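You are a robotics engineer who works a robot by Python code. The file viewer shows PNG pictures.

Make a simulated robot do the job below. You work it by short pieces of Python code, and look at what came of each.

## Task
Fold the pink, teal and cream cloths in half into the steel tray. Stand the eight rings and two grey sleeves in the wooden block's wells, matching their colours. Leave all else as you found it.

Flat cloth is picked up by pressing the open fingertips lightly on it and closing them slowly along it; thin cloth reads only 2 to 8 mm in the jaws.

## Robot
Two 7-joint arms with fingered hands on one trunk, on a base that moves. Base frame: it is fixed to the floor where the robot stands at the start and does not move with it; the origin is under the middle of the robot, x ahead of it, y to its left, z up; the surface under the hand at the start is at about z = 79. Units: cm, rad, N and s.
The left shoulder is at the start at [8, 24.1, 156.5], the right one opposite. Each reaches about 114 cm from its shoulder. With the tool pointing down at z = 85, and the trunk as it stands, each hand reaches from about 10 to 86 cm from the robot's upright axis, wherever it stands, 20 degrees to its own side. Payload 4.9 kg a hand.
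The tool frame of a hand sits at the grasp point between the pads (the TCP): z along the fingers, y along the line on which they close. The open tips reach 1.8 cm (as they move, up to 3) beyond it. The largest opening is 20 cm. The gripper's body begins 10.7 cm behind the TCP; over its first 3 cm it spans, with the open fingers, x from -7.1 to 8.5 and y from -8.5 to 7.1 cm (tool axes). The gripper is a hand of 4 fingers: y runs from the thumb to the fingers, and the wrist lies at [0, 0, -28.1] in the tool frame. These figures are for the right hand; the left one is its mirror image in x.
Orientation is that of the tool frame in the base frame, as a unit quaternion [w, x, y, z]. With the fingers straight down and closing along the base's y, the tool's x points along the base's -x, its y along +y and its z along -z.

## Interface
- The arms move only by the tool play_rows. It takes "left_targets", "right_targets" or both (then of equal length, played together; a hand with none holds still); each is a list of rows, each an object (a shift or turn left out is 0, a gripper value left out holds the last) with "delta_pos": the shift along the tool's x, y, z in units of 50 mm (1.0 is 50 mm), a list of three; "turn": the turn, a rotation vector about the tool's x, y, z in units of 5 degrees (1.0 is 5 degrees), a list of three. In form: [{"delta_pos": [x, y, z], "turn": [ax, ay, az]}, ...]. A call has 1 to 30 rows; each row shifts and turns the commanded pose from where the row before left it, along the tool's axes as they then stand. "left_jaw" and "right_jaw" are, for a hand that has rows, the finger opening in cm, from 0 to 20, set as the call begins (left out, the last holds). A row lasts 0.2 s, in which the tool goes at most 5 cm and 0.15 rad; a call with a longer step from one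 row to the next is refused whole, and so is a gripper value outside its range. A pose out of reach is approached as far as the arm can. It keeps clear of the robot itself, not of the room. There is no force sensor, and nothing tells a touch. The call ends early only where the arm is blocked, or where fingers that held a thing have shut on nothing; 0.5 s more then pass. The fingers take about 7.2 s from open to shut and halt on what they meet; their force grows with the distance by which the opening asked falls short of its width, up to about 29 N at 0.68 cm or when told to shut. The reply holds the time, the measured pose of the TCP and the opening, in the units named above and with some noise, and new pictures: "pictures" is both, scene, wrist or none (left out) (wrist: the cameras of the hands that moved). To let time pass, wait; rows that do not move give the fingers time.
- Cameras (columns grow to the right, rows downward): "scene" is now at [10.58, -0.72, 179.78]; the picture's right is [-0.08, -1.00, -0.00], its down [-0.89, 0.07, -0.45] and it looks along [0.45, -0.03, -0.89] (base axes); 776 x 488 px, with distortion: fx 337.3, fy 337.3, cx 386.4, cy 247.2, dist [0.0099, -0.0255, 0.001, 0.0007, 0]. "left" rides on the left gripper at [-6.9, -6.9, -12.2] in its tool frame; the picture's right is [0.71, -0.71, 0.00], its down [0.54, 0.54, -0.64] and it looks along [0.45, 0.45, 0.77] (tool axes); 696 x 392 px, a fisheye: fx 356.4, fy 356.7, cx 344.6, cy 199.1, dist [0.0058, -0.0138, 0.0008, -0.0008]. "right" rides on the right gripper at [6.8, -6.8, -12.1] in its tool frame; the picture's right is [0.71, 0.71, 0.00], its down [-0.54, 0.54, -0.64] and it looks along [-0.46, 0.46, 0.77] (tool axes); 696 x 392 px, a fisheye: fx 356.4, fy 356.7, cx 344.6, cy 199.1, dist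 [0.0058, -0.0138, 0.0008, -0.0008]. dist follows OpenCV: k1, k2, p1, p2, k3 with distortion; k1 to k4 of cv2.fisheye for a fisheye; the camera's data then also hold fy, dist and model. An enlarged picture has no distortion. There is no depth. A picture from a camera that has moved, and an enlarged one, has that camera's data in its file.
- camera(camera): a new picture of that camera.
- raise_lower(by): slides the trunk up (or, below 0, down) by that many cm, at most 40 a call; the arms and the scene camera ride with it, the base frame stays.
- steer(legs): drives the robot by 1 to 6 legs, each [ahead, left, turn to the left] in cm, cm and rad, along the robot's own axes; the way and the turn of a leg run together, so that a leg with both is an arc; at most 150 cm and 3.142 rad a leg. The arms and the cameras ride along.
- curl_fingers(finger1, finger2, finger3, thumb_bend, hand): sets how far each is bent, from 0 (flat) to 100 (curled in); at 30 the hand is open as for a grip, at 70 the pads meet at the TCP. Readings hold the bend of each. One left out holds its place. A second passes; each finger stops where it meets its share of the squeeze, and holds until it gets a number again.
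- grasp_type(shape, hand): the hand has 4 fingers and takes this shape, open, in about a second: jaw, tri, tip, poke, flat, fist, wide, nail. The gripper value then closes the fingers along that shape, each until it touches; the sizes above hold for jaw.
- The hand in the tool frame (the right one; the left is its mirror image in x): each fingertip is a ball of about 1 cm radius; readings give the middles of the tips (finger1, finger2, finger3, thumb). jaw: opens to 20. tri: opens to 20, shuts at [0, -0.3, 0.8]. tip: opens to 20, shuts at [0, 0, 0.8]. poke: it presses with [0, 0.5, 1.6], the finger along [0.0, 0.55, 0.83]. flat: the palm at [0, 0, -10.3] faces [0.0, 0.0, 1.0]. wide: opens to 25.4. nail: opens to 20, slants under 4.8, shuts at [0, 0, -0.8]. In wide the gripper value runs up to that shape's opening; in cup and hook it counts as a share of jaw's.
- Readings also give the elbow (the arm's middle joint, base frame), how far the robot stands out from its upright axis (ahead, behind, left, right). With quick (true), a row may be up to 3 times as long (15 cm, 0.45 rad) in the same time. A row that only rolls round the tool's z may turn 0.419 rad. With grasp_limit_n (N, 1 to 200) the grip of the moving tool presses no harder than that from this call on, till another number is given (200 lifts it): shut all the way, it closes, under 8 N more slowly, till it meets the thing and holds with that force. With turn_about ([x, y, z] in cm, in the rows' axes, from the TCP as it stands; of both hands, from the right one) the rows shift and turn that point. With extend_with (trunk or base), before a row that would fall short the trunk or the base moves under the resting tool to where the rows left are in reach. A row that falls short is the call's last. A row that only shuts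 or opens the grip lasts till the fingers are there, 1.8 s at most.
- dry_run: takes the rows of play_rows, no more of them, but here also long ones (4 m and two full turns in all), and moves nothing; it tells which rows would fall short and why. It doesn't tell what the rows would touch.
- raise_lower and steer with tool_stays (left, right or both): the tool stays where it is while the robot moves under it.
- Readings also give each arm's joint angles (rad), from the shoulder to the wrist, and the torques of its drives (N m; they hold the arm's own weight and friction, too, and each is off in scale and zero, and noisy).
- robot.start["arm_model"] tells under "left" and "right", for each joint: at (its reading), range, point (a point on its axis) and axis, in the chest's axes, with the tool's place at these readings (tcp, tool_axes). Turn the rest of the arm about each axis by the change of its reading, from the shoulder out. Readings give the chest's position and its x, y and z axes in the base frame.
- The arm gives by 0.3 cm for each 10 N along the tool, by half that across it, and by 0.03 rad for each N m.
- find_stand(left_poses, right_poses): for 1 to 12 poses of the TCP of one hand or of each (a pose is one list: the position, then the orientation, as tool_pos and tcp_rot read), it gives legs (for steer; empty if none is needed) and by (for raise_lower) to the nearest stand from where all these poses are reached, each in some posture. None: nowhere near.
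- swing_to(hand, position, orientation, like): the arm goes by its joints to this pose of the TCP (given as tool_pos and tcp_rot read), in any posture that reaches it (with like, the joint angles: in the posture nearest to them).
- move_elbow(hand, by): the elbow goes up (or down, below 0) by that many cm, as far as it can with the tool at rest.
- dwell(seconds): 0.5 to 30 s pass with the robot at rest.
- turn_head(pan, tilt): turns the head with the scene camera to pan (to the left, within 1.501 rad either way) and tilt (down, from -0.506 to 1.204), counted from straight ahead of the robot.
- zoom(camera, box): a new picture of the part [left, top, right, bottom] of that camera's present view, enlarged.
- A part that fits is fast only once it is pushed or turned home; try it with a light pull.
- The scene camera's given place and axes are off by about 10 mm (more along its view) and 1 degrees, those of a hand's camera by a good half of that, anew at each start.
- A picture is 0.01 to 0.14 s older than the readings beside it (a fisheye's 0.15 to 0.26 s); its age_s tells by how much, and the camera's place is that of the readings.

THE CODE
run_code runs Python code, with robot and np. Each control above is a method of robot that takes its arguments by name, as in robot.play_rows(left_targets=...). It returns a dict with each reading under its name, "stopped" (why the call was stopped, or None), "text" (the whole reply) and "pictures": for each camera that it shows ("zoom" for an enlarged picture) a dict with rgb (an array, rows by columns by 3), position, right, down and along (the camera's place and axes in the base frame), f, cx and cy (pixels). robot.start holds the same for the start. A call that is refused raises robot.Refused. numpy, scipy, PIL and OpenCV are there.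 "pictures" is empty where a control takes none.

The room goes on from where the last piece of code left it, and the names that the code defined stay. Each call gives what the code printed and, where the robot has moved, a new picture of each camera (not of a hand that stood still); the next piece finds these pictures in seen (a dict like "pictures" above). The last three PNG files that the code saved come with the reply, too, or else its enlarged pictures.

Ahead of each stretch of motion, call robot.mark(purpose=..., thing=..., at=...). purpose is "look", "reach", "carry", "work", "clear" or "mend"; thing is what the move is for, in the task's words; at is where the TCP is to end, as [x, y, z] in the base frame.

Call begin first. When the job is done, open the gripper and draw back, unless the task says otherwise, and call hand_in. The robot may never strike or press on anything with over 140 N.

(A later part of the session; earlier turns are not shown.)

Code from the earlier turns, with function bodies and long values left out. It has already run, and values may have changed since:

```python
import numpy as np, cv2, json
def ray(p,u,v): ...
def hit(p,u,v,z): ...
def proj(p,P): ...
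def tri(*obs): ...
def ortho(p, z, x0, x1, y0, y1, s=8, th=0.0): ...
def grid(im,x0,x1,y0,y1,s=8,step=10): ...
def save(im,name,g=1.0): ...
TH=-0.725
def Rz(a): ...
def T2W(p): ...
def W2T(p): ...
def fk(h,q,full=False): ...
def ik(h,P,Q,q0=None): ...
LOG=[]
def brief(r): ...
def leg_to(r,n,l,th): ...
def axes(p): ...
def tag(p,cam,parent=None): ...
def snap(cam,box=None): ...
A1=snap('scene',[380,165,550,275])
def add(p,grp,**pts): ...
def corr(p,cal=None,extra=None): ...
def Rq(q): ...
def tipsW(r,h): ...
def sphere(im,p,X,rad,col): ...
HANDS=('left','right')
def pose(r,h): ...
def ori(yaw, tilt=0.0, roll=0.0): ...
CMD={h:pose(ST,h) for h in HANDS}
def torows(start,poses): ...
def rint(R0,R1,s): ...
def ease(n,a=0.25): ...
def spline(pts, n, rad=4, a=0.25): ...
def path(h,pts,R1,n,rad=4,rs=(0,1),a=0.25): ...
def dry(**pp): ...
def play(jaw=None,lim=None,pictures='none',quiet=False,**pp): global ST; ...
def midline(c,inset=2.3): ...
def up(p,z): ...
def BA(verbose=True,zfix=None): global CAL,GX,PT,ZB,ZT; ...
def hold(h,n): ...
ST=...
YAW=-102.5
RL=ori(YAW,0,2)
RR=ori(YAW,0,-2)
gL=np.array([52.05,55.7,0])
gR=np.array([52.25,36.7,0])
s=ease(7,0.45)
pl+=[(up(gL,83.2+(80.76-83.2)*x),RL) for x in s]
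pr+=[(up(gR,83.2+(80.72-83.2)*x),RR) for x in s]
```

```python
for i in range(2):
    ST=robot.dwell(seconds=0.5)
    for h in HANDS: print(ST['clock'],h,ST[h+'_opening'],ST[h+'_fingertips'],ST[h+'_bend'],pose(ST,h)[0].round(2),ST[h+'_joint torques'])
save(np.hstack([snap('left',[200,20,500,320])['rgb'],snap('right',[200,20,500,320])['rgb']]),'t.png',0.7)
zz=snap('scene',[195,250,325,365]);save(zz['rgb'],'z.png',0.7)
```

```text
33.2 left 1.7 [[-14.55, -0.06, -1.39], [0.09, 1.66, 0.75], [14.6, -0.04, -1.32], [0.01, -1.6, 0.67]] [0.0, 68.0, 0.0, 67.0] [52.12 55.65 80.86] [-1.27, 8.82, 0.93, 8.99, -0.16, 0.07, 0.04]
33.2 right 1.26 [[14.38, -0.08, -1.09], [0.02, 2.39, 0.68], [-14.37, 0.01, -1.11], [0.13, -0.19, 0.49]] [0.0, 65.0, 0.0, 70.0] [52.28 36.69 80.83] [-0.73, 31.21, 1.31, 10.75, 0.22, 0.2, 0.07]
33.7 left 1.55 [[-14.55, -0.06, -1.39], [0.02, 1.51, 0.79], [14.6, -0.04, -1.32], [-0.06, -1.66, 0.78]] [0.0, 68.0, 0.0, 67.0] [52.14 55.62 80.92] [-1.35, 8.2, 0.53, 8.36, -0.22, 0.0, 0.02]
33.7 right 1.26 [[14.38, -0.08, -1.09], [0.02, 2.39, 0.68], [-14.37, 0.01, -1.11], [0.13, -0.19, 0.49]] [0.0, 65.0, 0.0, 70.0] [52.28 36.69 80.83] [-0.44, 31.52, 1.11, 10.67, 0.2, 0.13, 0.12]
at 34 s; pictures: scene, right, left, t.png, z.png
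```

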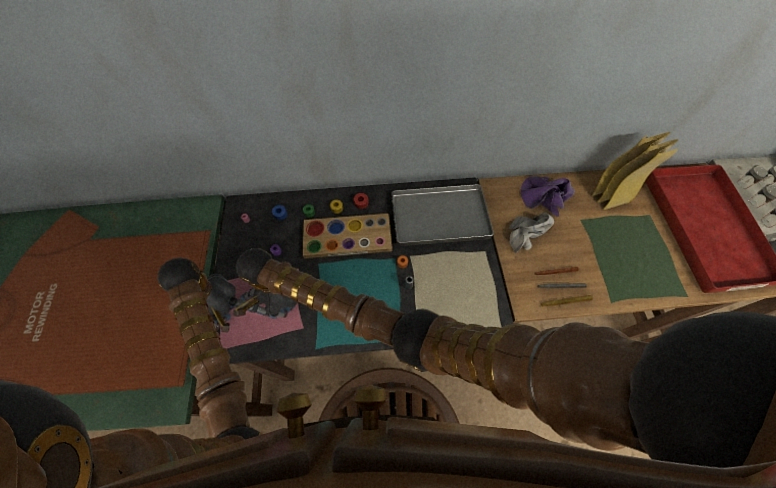

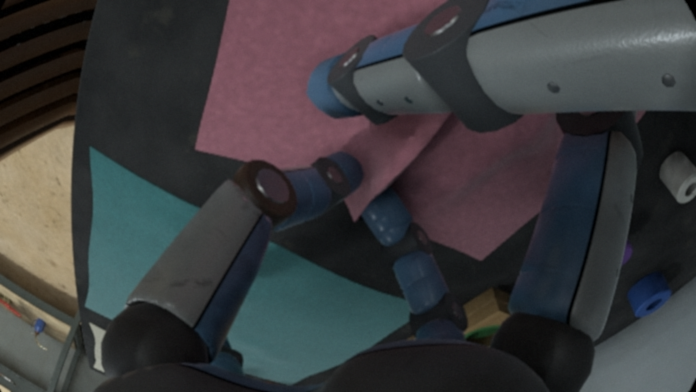

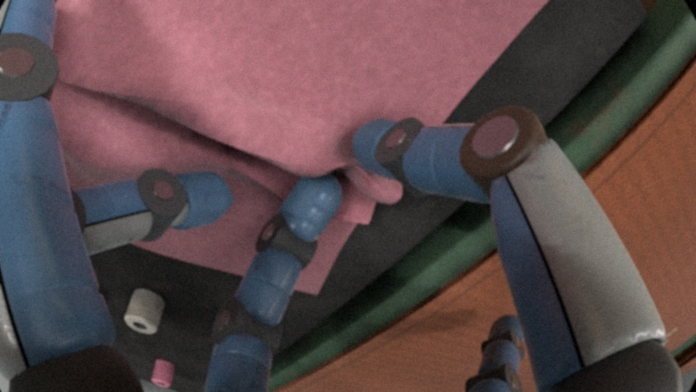

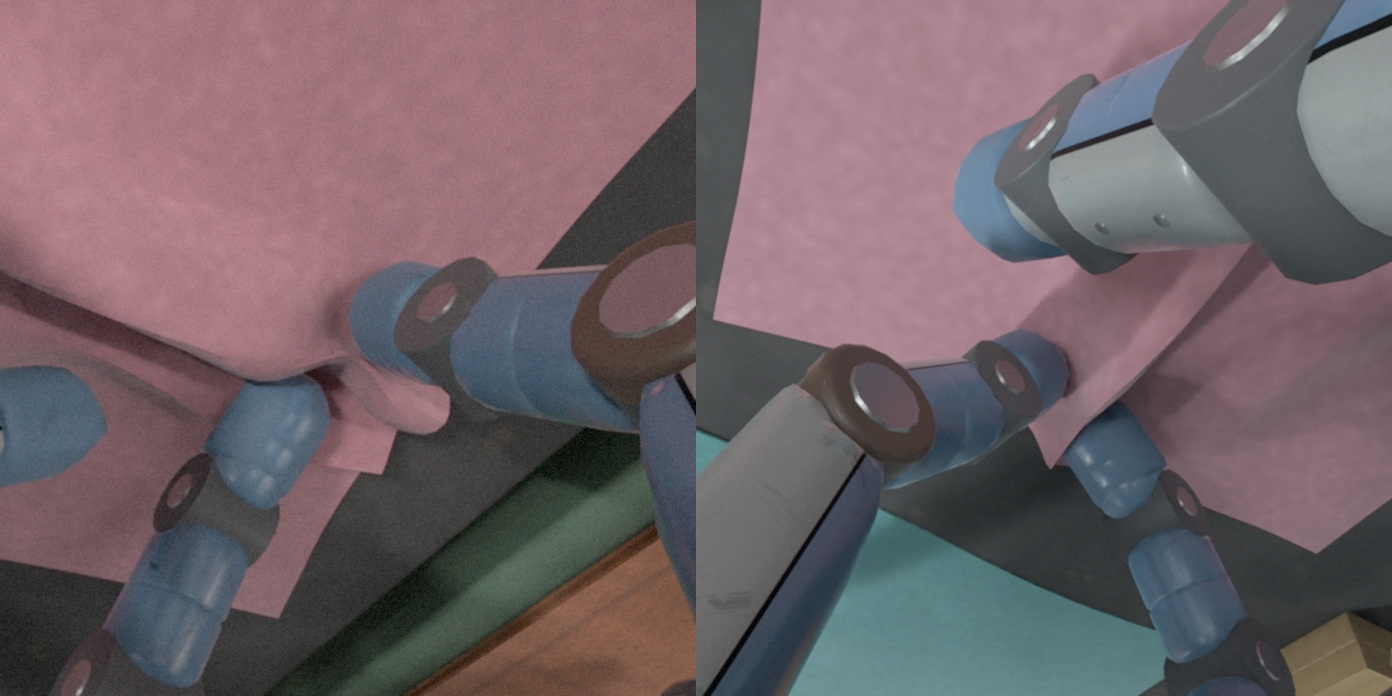

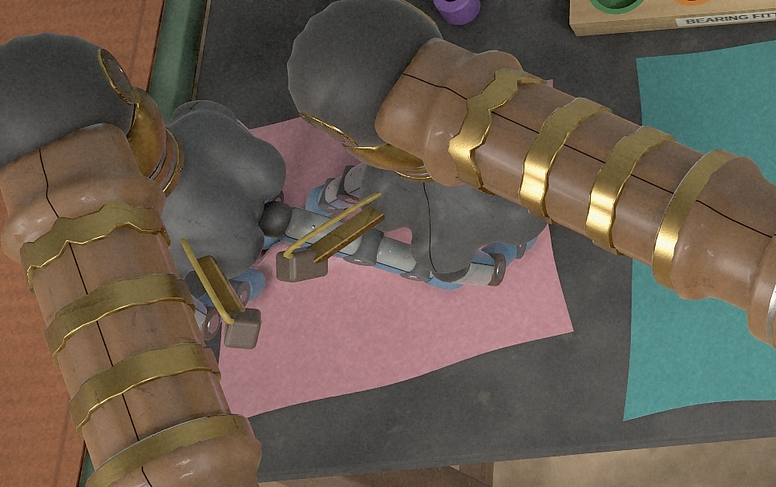

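```python
for h in HANDS: CMD[h]=pose(LOG[-1],h)
pl=[(up(CMD['left'][0],81.0),CMD['left'][1])]*5;pr=[(up(CMD['right'][0],80.95),CMD['right'][1])]*5
play(left=pl,right=pr,jaw=0,lim=8)
for h in HANDS: print(ST[h+'_fingertips'],ST[h+'_bend'])
save(np.hstack([snap('left',[200,20,500,320])['rgb'],snap('right',[200,20,500,320])['rgb']]),'t.png',0.7)
```

```text
left t 35.3 [52.23 55.6  81.29] err [ 0.05 -0.03  0.29] [ 0.002 -0.001 -0.   ] open 0.0 tq [-2.01, 7.03, 0.56, 6.99, -0.49, -0.39, 0.12]
right t 35.3 [52.27 36.68 80.94] err [-0.04  0.   -0.01] [-0.001 -0.002  0.   ] open 1.04 tq [-0.02, 33.24, 1.5, 12.25, 0.03, -0.16, 0.15]
[[-13.87, 0.02, -0.63], [0.02, 0.65, 1.19], [13.86, -0.03, -0.75], [-0.03, -1.24, 1.18]] [11.0, 67.0, 3.0, 70.0]
[[12.27, 0.0, 0.37], [-0.01, 2.07, 0.48], [-12.15, -0.01, 0.47], [0.0, 0.06, 0.59]] [21.0, 67.0, 22.0, 70.0]
at 35 s; pictures: scene, left, t.png
```

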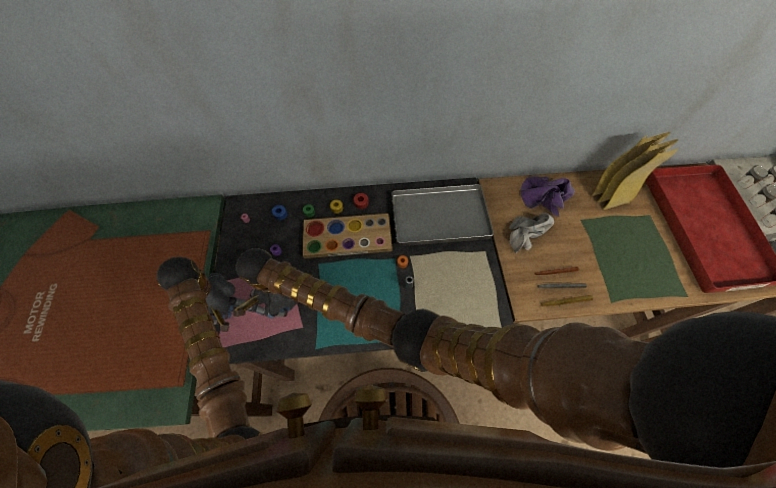

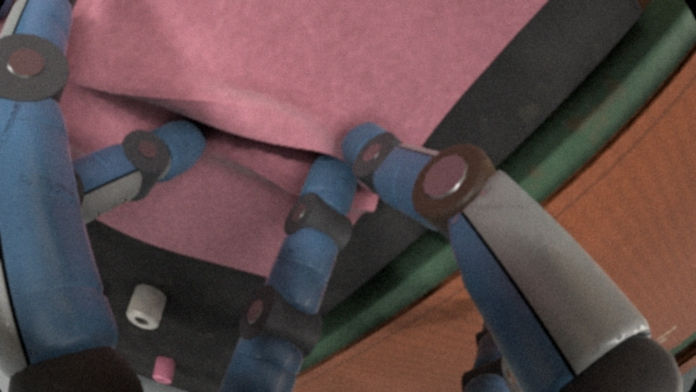

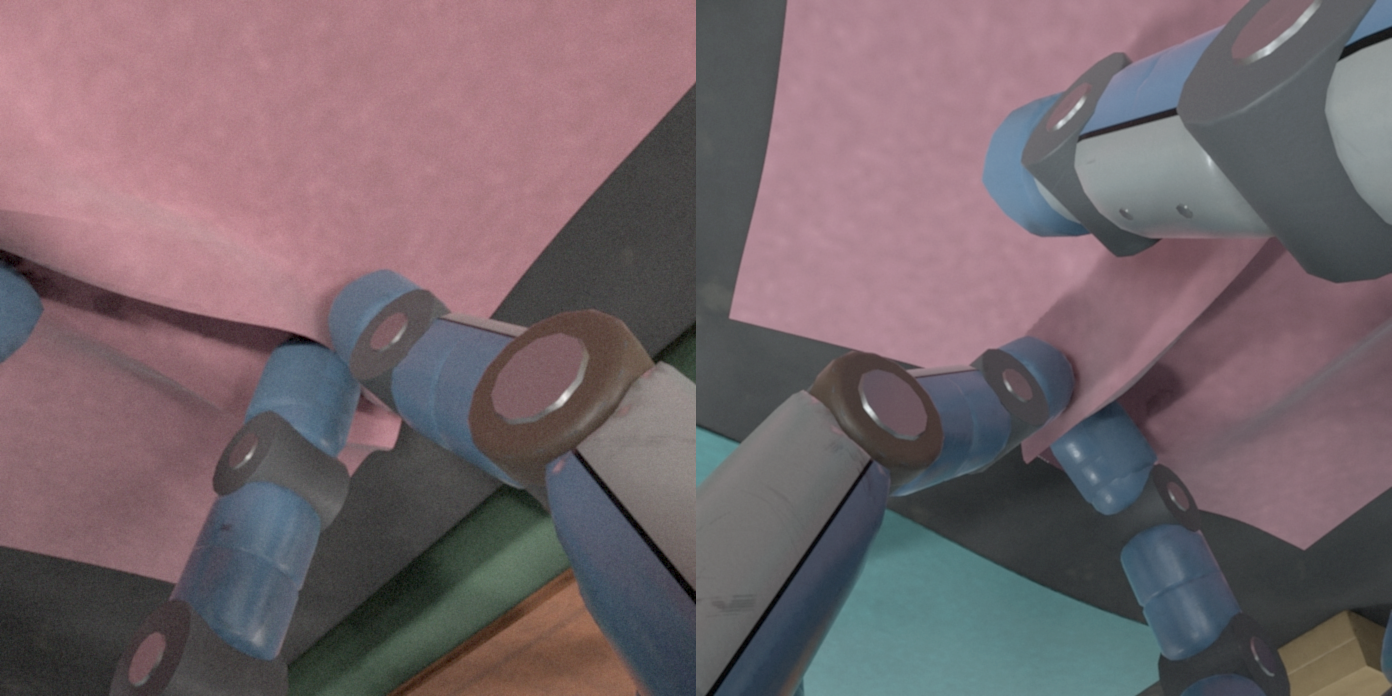

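```python
robot.mark(purpose='work',thing='pink cloth',at=T2W(up(gL,98)).tolist())
play(left=path('left',[up(gL,84.2)],RL,5,a=0.45),right=path('right',[up(gR,84.2)],RR,5,a=0.45))
for h in HANDS: print(ST[h+'_fingertips'],ST[h+'_bend'])
save(np.hstack([snap('left',[200,20,500,320])['rgb'],snap('right',[200,20,500,320])['rgb']]),'t.png',0.7)
```

```text
left t 36.9 [51.98 55.76 84.21] err [-0.07  0.06  0.01] [-0.     0.002  0.001] open 0.0 tq [-1.75, 9.32, 0.8, 8.75, -0.44, -0.03, 0.14]
right t 36.9 [52.15 36.67 84.27] err [-0.1  -0.03  0.07] [-0.004 -0.001 -0.003] open 1.04 tq [-0.72, 34.4, 1.58, 11.61, 0.23, -0.09, 0.12]
[[-11.68, 0.07, 0.56], [0.02, 0.65, 1.19], [11.45, 0.01, 0.6], [-0.02, -1.26, 1.21]] [26.0, 67.0, 26.0, 70.0]
[[11.5, 0.0, 0.63], [-0.01, 2.07, 0.48], [-11.47, 0.02, 0.63], [0.0, 0.06, 0.59]] [26.0, 67.0, 26.0, 70.0]
at 38 s; pictures: scene, right, left, t.png
```

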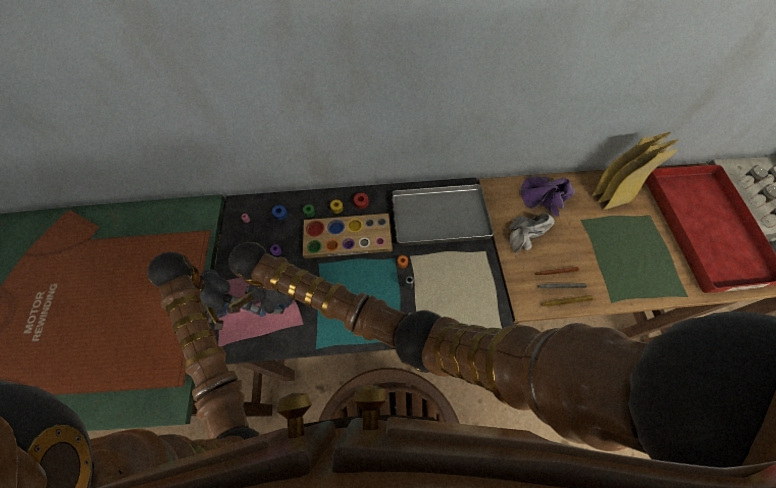

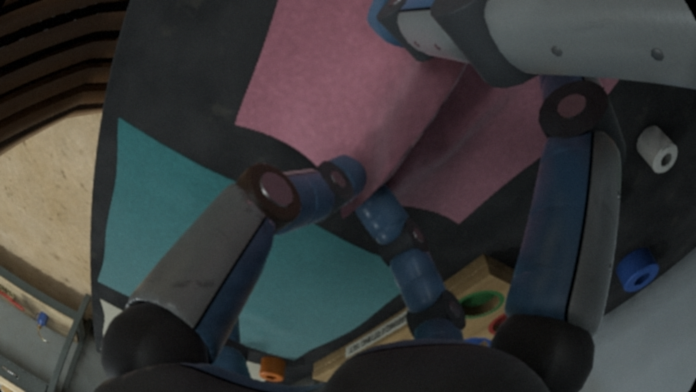

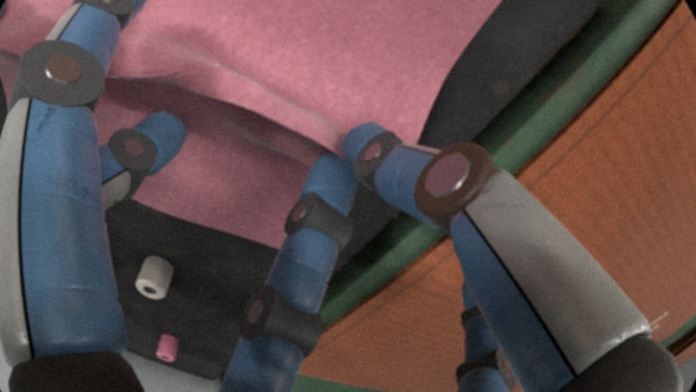

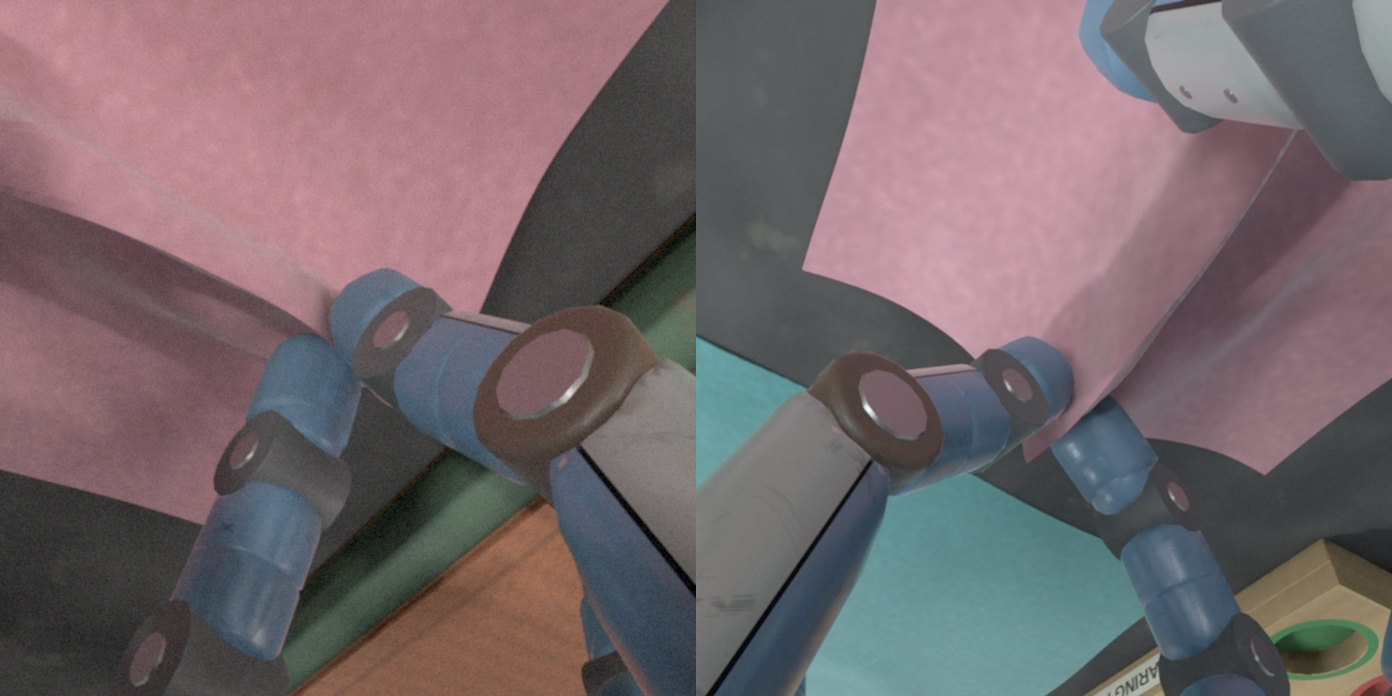

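```python
RL2=ori(YAW,-10,2);RR2=ori(YAW,-10,-2)
sh=np.array([4,-3,0])
pl=path('left',[up(gL,93),up(gL+sh,97.8)],RL2,12,rad=4,a=0.35);pr=path('right',[up(gR,93),up(gR+sh,97.5)],RR2,12,rad=4,a=0.35)
dry(left=pl,right=pr)
play(left=pl,right=pr)
for h in HANDS: print(ST[h+'_fingertips'],ST[h+'_bend'])
zz=snap('scene',[185,220,345,365]);save(zz['rgb'],'z.png',0.7)
```

```text
every row is in reach
left fingertips at the last pose, as now bent (base frame): [[67.5, -4.6, 96.8], [77.4, 1.6, 96.8], [86.1, 9.1, 97.7], [76.3, 3.1, 96.4]]
right fingertips at the last pose, as now bent (base frame): [[73.8, -5.4, 96.6], [65.6, -13.7, 97.4], [55.1, -18.8, 97.4], [64.4, -12.1, 97.0]]
left t 44.5 [55.97 52.71 97.82] err [-0.08  0.01  0.02] [0.003 0.004 0.002] open 0.0 tq [-1.62, 9.43, 0.41, 8.2, -0.07, 0.41, -0.01]
right t 44.5 [56.25 33.72 97.56] err [-0.    0.02  0.06] [-0.     0.001 -0.   ] open 1.04 tq [-0.31, 32.31, 1.41, 12.73, -0.37, 0.22, 0.13]
[[-11.68, 0.07, 0.56], [0.02, 0.65, 1.19], [11.45, 0.01, 0.6], [-0.03, -1.08, 1.18]] [26.0, 67.0, 26.0, 70.0]
[[11.5, 0.0, 0.63], [-0.01, 2.07, 0.48], [-11.47, 0.02, 0.63], [0.0, 0.06, 0.59]] [26.0, 67.0, 26.0, 70.0]
at 45 s; pictures: scene, right, left, z.png
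```

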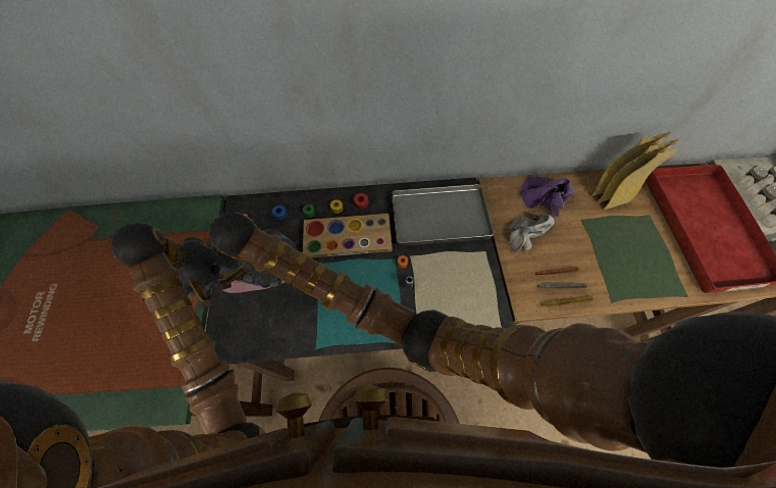

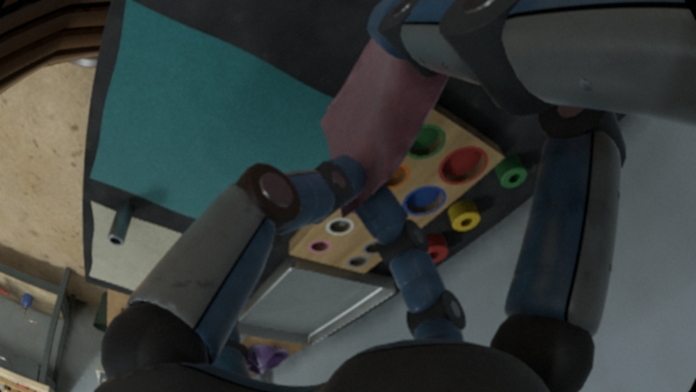

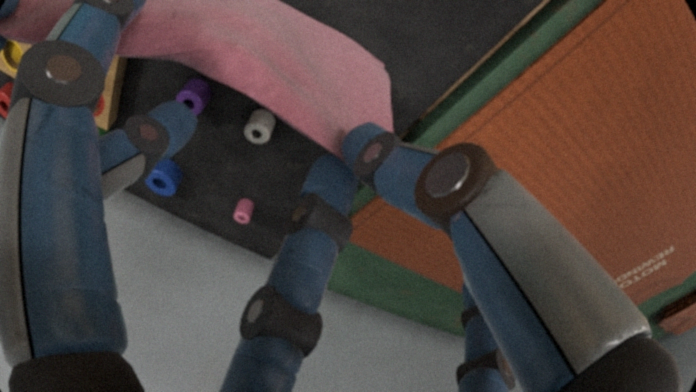

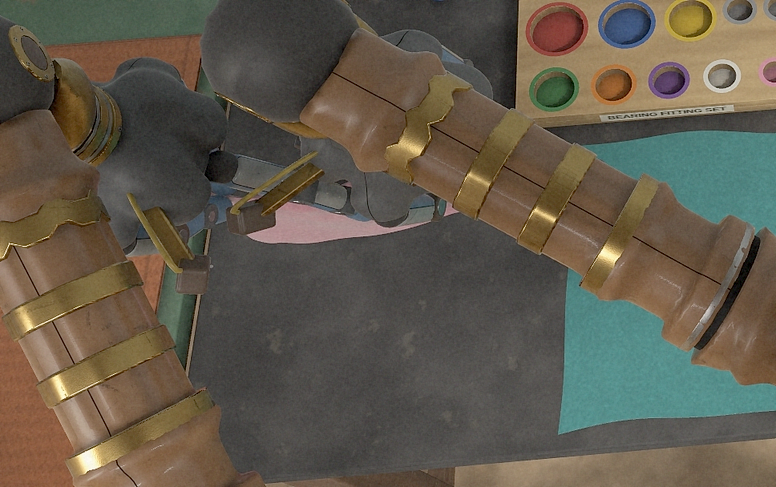

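```python
l_=snap('left',[130,0,470,220]);r_=snap('right',[260,0,520,250])
save(np.hstack([l_['rgb'],r_['rgb']]),'t.png',0.65)
for h in HANDS: print(h,[W2T(x).round(2) for x in tipsW(ST,h)], W2T(corr(l_ if h=='left' else r_)['position']))
```

```text
left [array([53.7 , 41.28, 96.85]), array([56.81, 52.6 , 96.76]), array([58.47, 63.9 , 97.65]), array([55.13, 52.91, 96.47])] [ 46.77153477  47.87521075 107.8057939 ]
right [array([58.9 , 44.88, 96.54]), array([58.31, 33.23, 97.45]), array([53.82, 22.49, 97.34]), array([56.4 , 33.66, 96.99])] [ 48.60378601  43.40030981 108.99443126]
at 49 s; pictures: t.png
```

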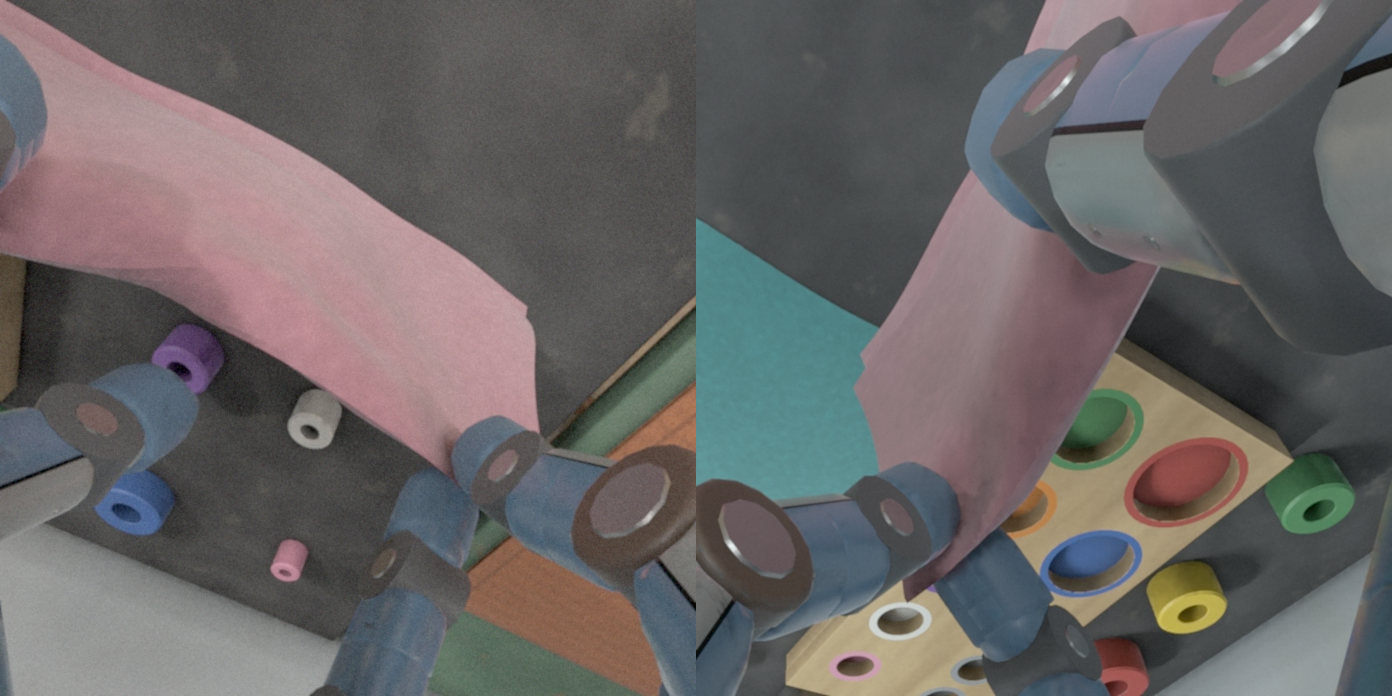

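```python
def pinch_off(h):
    t=np.array(ST[h+'_fingertips']);return (t[1]+t[3])/2
OFF={h:pinch_off(h) for h in HANDS};print(OFF)
RL3=ori(YAW,-22,2);RR3=ori(YAW,-22,-2)
def tcp(h,p,R): return np.array(p,float)-R@OFF[h]
eL=tcp('left',[88.6,-4.4,95.3],RL3);eR=tcp('right',[88.2,-23.7,95.3],RR3)
mid=np.array([-9,14,2.5])
pl=path('left',[eL+mid,eL],RL3,22,rad=14,a=0.4);pr=path('right',[eR+mid,eR],RR3,22,rad=14,a=0.4)
for (a_,Ra),(b_,Rb) in zip(pl[::3],pr[::3]): print(a_.round(1),b_.round(1),np.linalg.norm(a_+Ra@OFF['left']-b_-Rb@OFF['right']).round(2))
print(max(np.linalg.norm(r['delta_pos'])*5 for r in torows(CMD['left'],pl)))
dry(left=pl,right=pr)
```

```text
{'left': array([-0.005, -0.215,  1.185]), 'right': array([-0.005,  1.065,  0.535])}
[56.5 51.9 97.8] [56.6 32.9 97.5] 19.36
[59.1 47.1 98. ] [59.1 28.1 97.6] 19.37
[63.7 38.6 98.2] [63.4 19.5 97.6] 19.38
[69.7 27.5 98.5] [69.1  8.4 97.7] 19.41
[75.7 16.4 98.7] [74.7 -2.7 97.7] 19.43
[81.8  6.  98. ] [ 80.6 -13.1  97. ] 19.4
[86.2 -1.  97.1] [ 84.9 -20.1  96. ] 19.34
[88.4 -4.4 96.5] [ 87.  -23.4  95.4] 19.3
4.1958976467636315
every row is in reach
left fingertips at the last pose, as now bent (base frame): [[54.0, -68.9, 95.5], [63.8, -62.7, 95.6], [72.5, -55.1, 96.3], [62.8, -61.3, 94.9]]
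right fingertips at the last pose, as now bent (base frame): [[59.1, -68.8, 94.6], [50.7, -76.8, 95.8], [40.3, -82.0, 95.4], [49.7, -75.4, 95.0]]
at 53 s; pictures: scene
```

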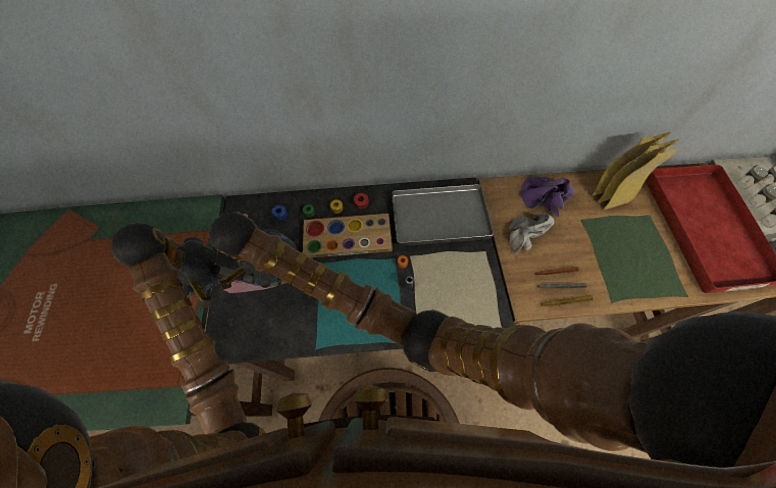

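```python
mid=np.array([-9,14,3.5])
pl=path('left',[eL+mid,eL],RL3,24,rad=14,a=0.4);pr=path('right',[eR+mid,eR],RR3,24,rad=14,a=0.4)
robot.mark(purpose='carry',thing='pink cloth',at=T2W([73.5,-4.4,83]).tolist())
play(left=pl,right=pr)
zz=snap('scene',[360,130,540,270]);save(zz['rgb'],'z.png',0.7)
l_=snap('left',[130,0,470,260]);r_=snap('right',[220,0,520,260])
save(np.hstack([l_['rgb'],r_['rgb']]),'t.png',0.65)
```

```text
left t 59.3 [88.19 -4.48 96.43] err [-0.16 -0.1  -0.05] [ 0.001 -0.002 -0.002] open 0.0 tq [-0.94, 30.08, 1.71, 9.57, -0.56, 0.7, 0.06]
right t 59.3 [ 87.02 -23.45  95.41] err [-0.03 -0.03  0.01] [ 0.    -0.001  0.   ] open 1.07 tq [-0.6, 34.44, 0.08, 13.41, -0.08, 0.9, 0.17]
at 61 s; pictures: scene, right, left, z.png, t.png
```

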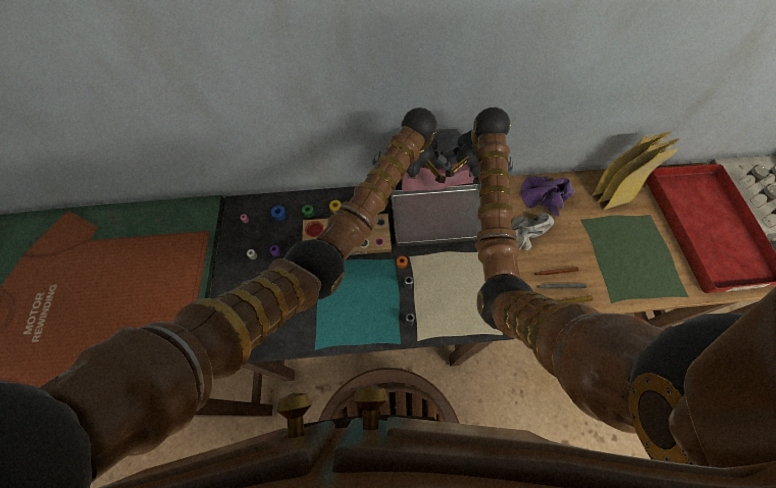

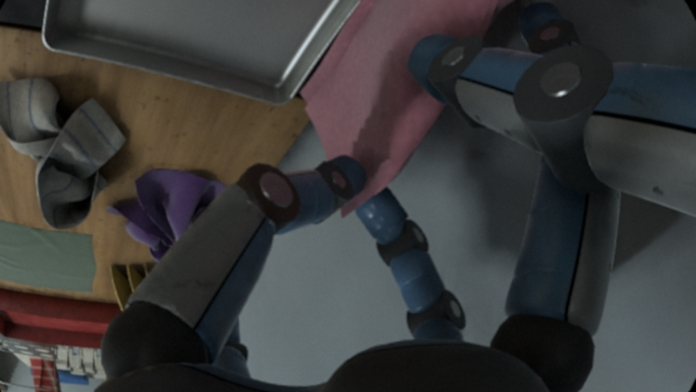

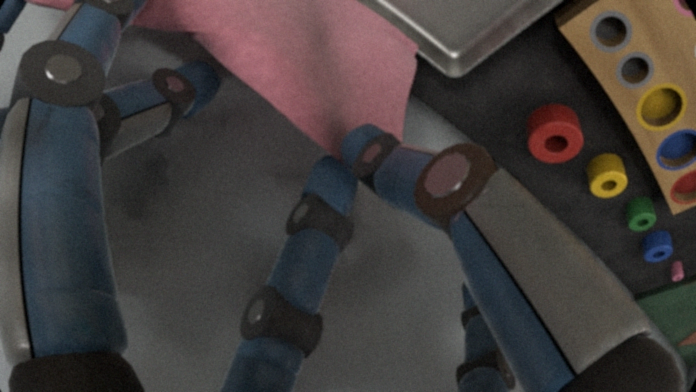

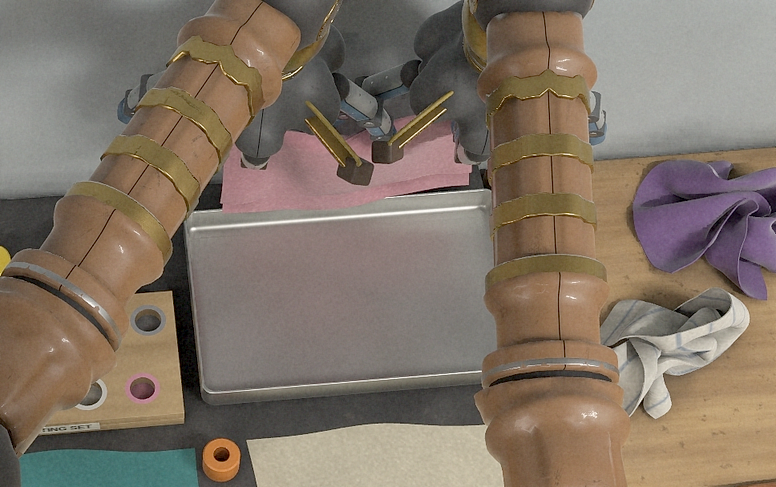

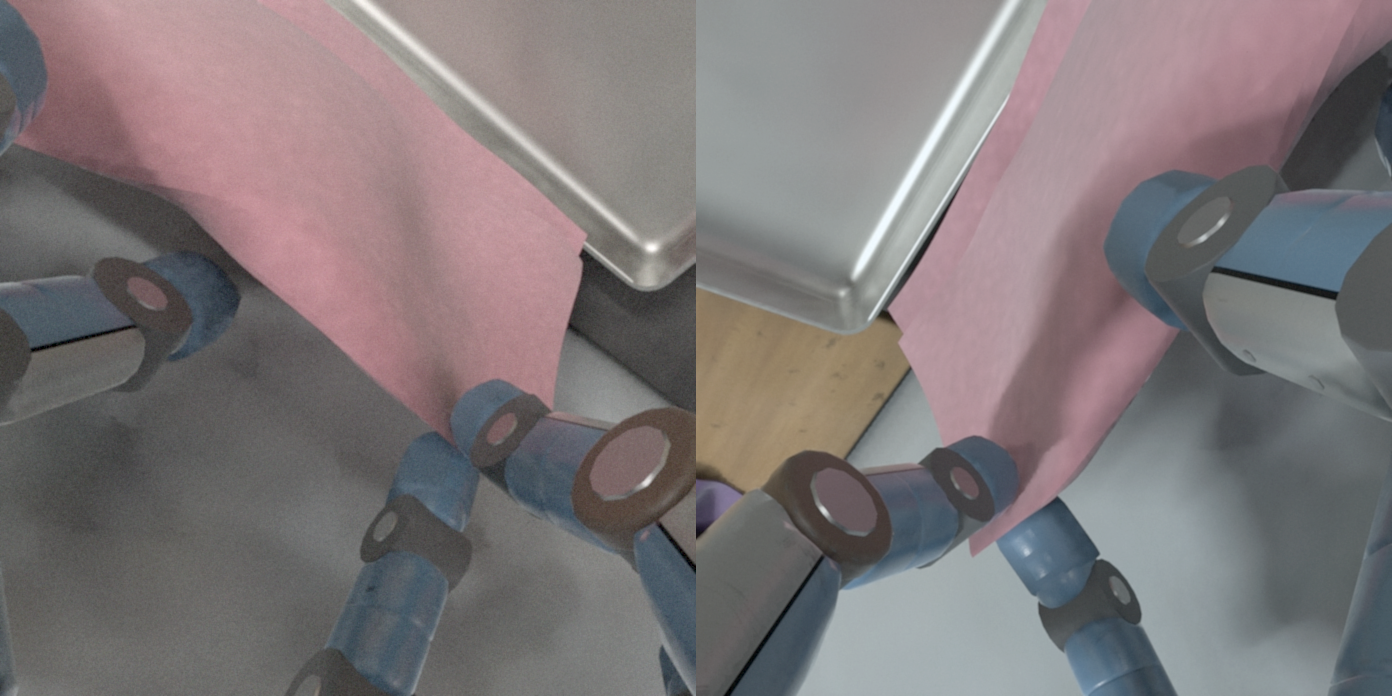

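```python
wl=[[87.6,-4.4,92.6],[83,-4.4,87.3],[77,-4.4,83.3],[73.8,-4.4,82.0]]
wr=[[87.2,-23.7,92.6],[82.6,-23.7,87.4],[76.6,-23.7,83.6],[73.4,-23.7,82.4]]
pl=path('left',[tcp('left',p,RL3) for p in wl],RL3,16,rad=3,a=0.3);pr=path('right',[tcp('right',p,RR3) for p in wr],RR3,16,rad=3,a=0.3)
for h,pp in(('left',pl),('right',pr)): print(h,(pp[-1][0]+np.array(ST[h+'_fingertips'])@pp[-1][1].T).round(1).tolist())
r=robot.dry_run(left_targets=torows(CMD['left'],pl),right_targets=torows(CMD['right'],pr));print(r['text'][:200])
if r['text'].startswith('every row'):
    play(left=pl,right=pr)
    zz=snap('scene',[360,150,540,270]);save(zz['rgb'],'z.png',0.7)
```

```text
left [[71.4, -15.9, 82.3], [74.7, -4.5, 82.4], [76.1, 6.8, 83.0], [73.0, -4.3, 81.7]]
right [[75.1, -12.3, 81.5], [74.1, -23.9, 82.7], [69.9, -34.7, 82.3], [72.5, -23.5, 82.0]]
every row is in reach
left fingertips at the last pose, as now bent (base frame): [[42.9, -59.0, 82.1], [52.8, -52.7, 82.3], [61.4, -45.2, 83.0], [51.8, -51.4, 81.6]]
right fingertips at the last pose
left t 64.5 [73.42 -4.31 83.1 ] err [-0.13  0.08 -0.08] [ 0.004 -0.002 -0.002] open 0.0 tq [-1.05, 23.73, 1.2, 9.34, -0.65, 0.51, 0.04]
right t 64.5 [ 72.19 -23.43  82.56] err [-0.05 -0.01  0.06] [0.001 0.001 0.001] open 1.07 tq [0.44, 20.59, 0.14, 12.7, 0.07, 0.96, 0.05]
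at 65 s; pictures: scene, right, left, z.png
```

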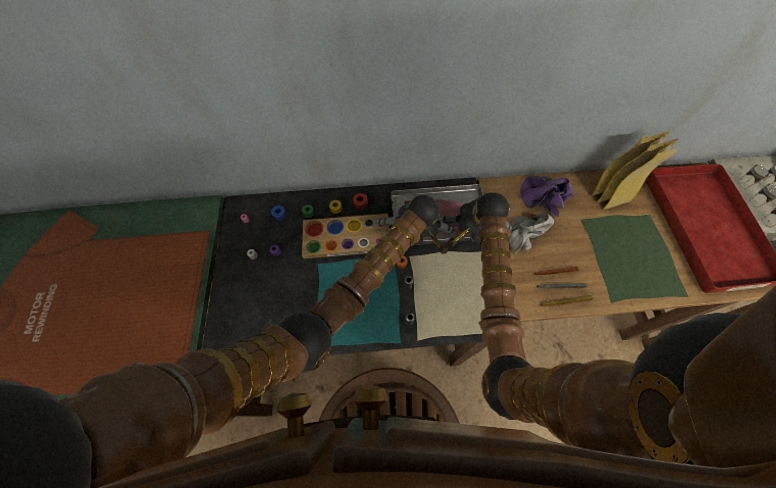

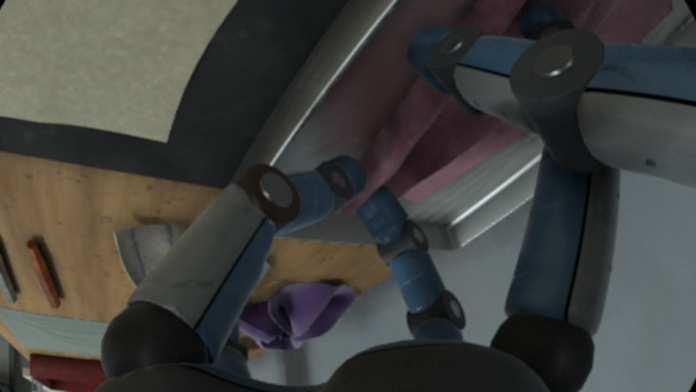

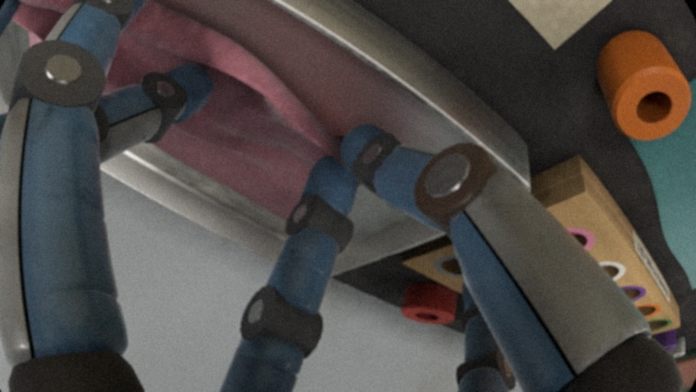

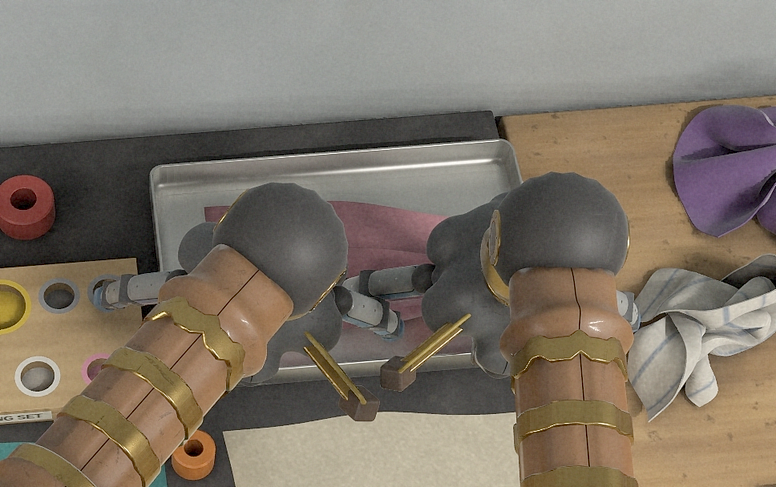

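```python
l_=snap('left',[90,0,400,280]);r_=snap('right',[320,0,640,260])
save(np.hstack([l_['rgb'],r_['rgb']]),'t.png',0.55)
z2_=snap('scene',[390,185,490,248]);save(z2_['rgb'],'z.png',0.6)
ims=[grid(ortho(corr(p),79.3,65,95,-33,5,12,TH),65,95,-33,5,12,5) for p in (z2_,snap('left'),snap('right'))]
save(np.hstack(ims),'o.png',0.6)
```

```text
at 68 s; pictures: t.png, z.png, o.png
```

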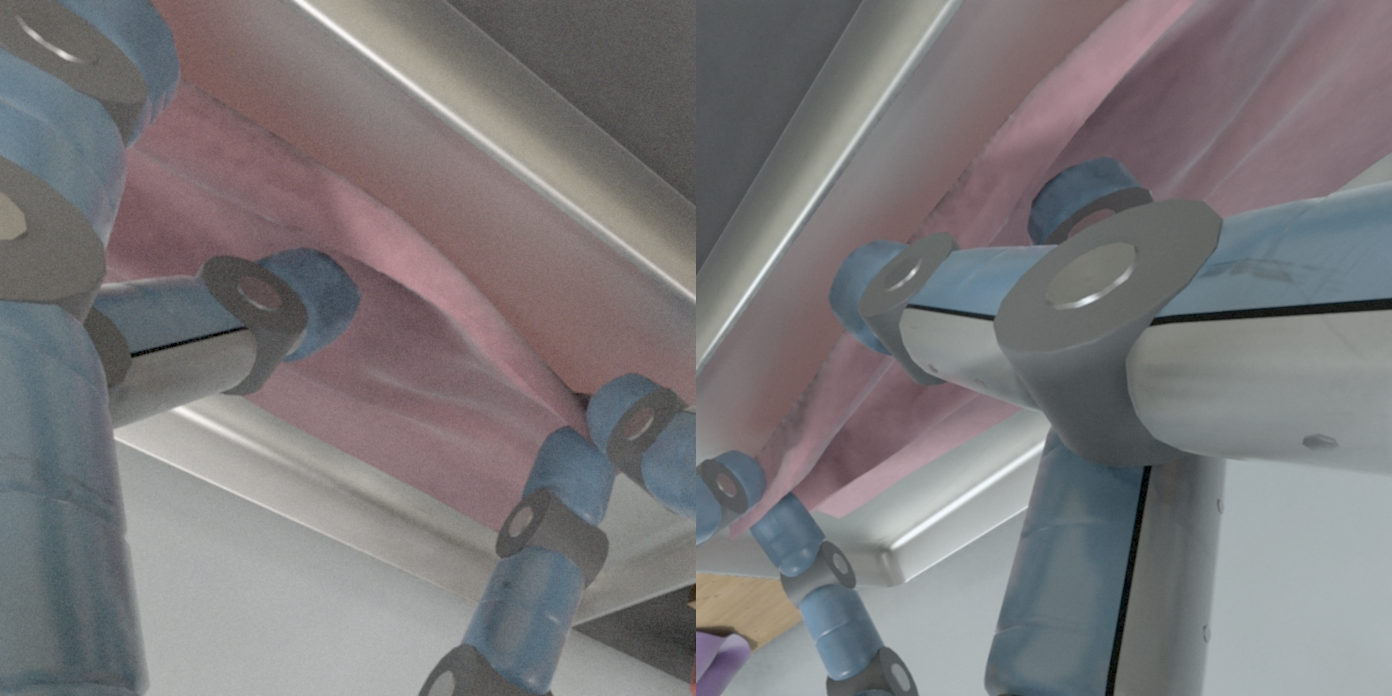

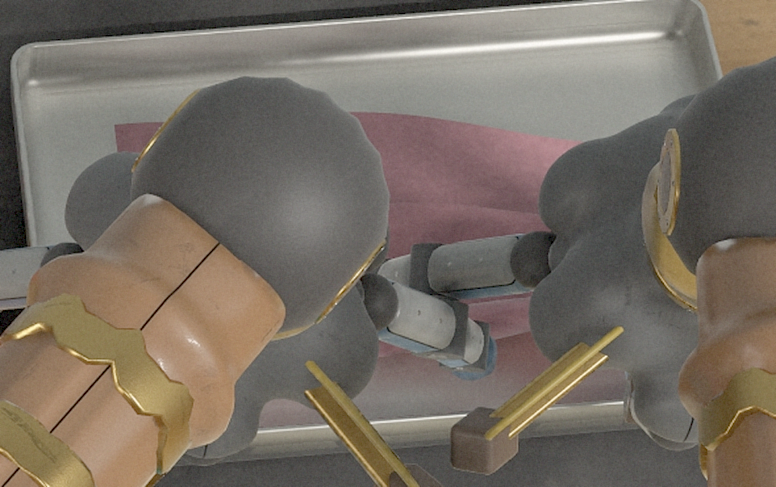

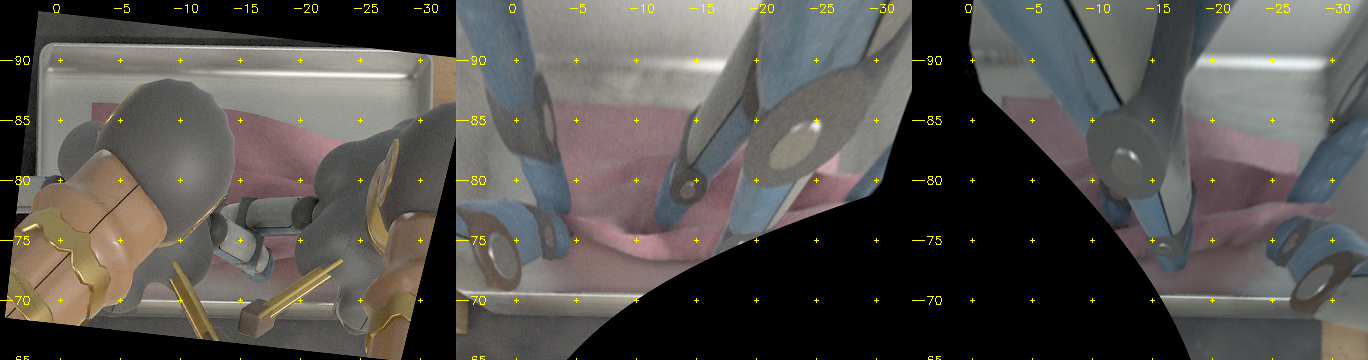

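```python
robot.mark(purpose='clear',thing='pink cloth',at=T2W([66,2,91]).tolist())
def rel(h,ds): 
    P,R=CMD[h];return [(P+np.array(d,float),R) for d in ds]
ds=[(0,0,0),(-.1,0,0),(-.35,0,.1),(-.6,0,.3),(-.85,0,.6),(-1.1,0,1.0),(-1.5,0,1.6),(-2,0,2.5),(-2.6,0.2,3.7),(-3.4,0.8,5),(-4.5,2,6.3),(-6,4,7.3),(-7.5,6.5,8),(-9,9,8.4),(-10.3,11.3,8.6),(-11.2,12.8,8.7),(-11.6,13.5,8.7)]
play(left=rel('left',ds),right=rel('right',ds),jaw=3.0)
z2_=snap('scene',[385,180,495,250]);save(z2_['rgb'],'z.png',0.7)
```

```text
left t 72.6 [61.77  9.14 91.85] err [-0.19  0.02 -0.03] [ 0.001 -0.002 -0.002] open 3.11 tq [-2.12, 12.69, 0.14, 9.21, -0.63, 0.6, 0.02]
right t 72.6 [60.56 -9.82 91.32] err [-0.08  0.1   0.12] [-0.001  0.    -0.   ] open 2.96 tq [-0.08, 11.18, 0.07, 13.02, -0.14, 0.78, 0.08]
at 73 s; pictures: scene, right, left, z.png
```

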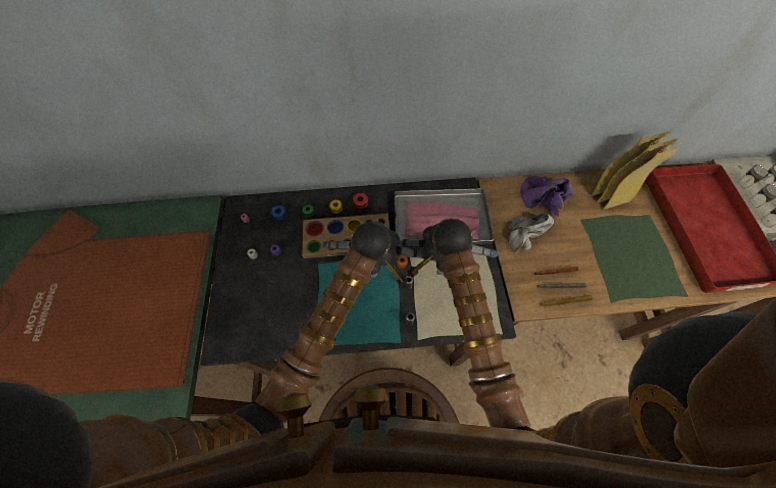

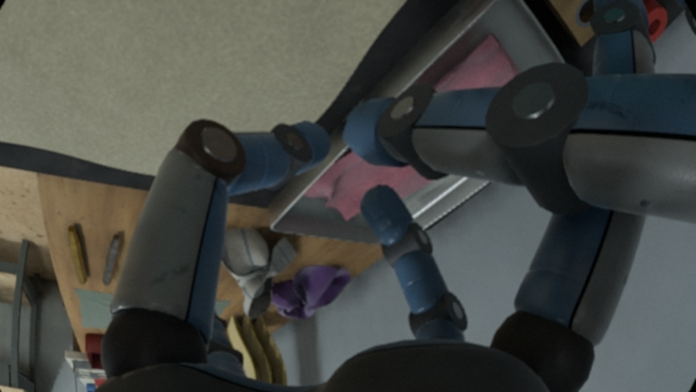

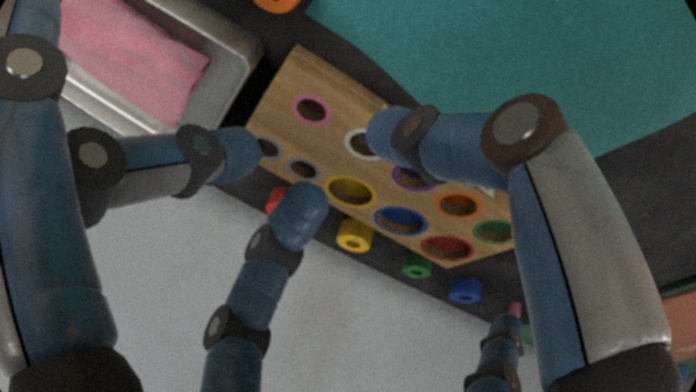

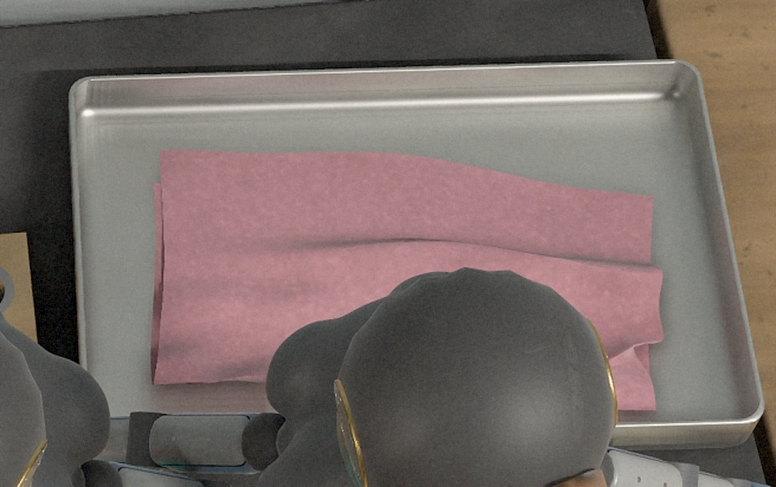

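```python
r_=snap('right',[270,20,560,250]);l_=snap('left',[50,0,270,150])
save(np.hstack([l_['rgb'],r_['rgb']]),'t.png',0.6)
ims=[grid(ortho(corr(p),79.4,64,95,-34,6,14,TH),64,95,-34,6,14,5) for p in (z2_,r_)]
i2=[grid(ortho(corr(p),81.5,64,95,-34,6,14,TH),64,95,-34,6,14,5) for p in (A1,z2_)]
save(np.vstack([np.hstack(ims),np.hstack(i2)]),'o.png',0.7)
```

```text
at 73 s; pictures: t.png, o.png
```

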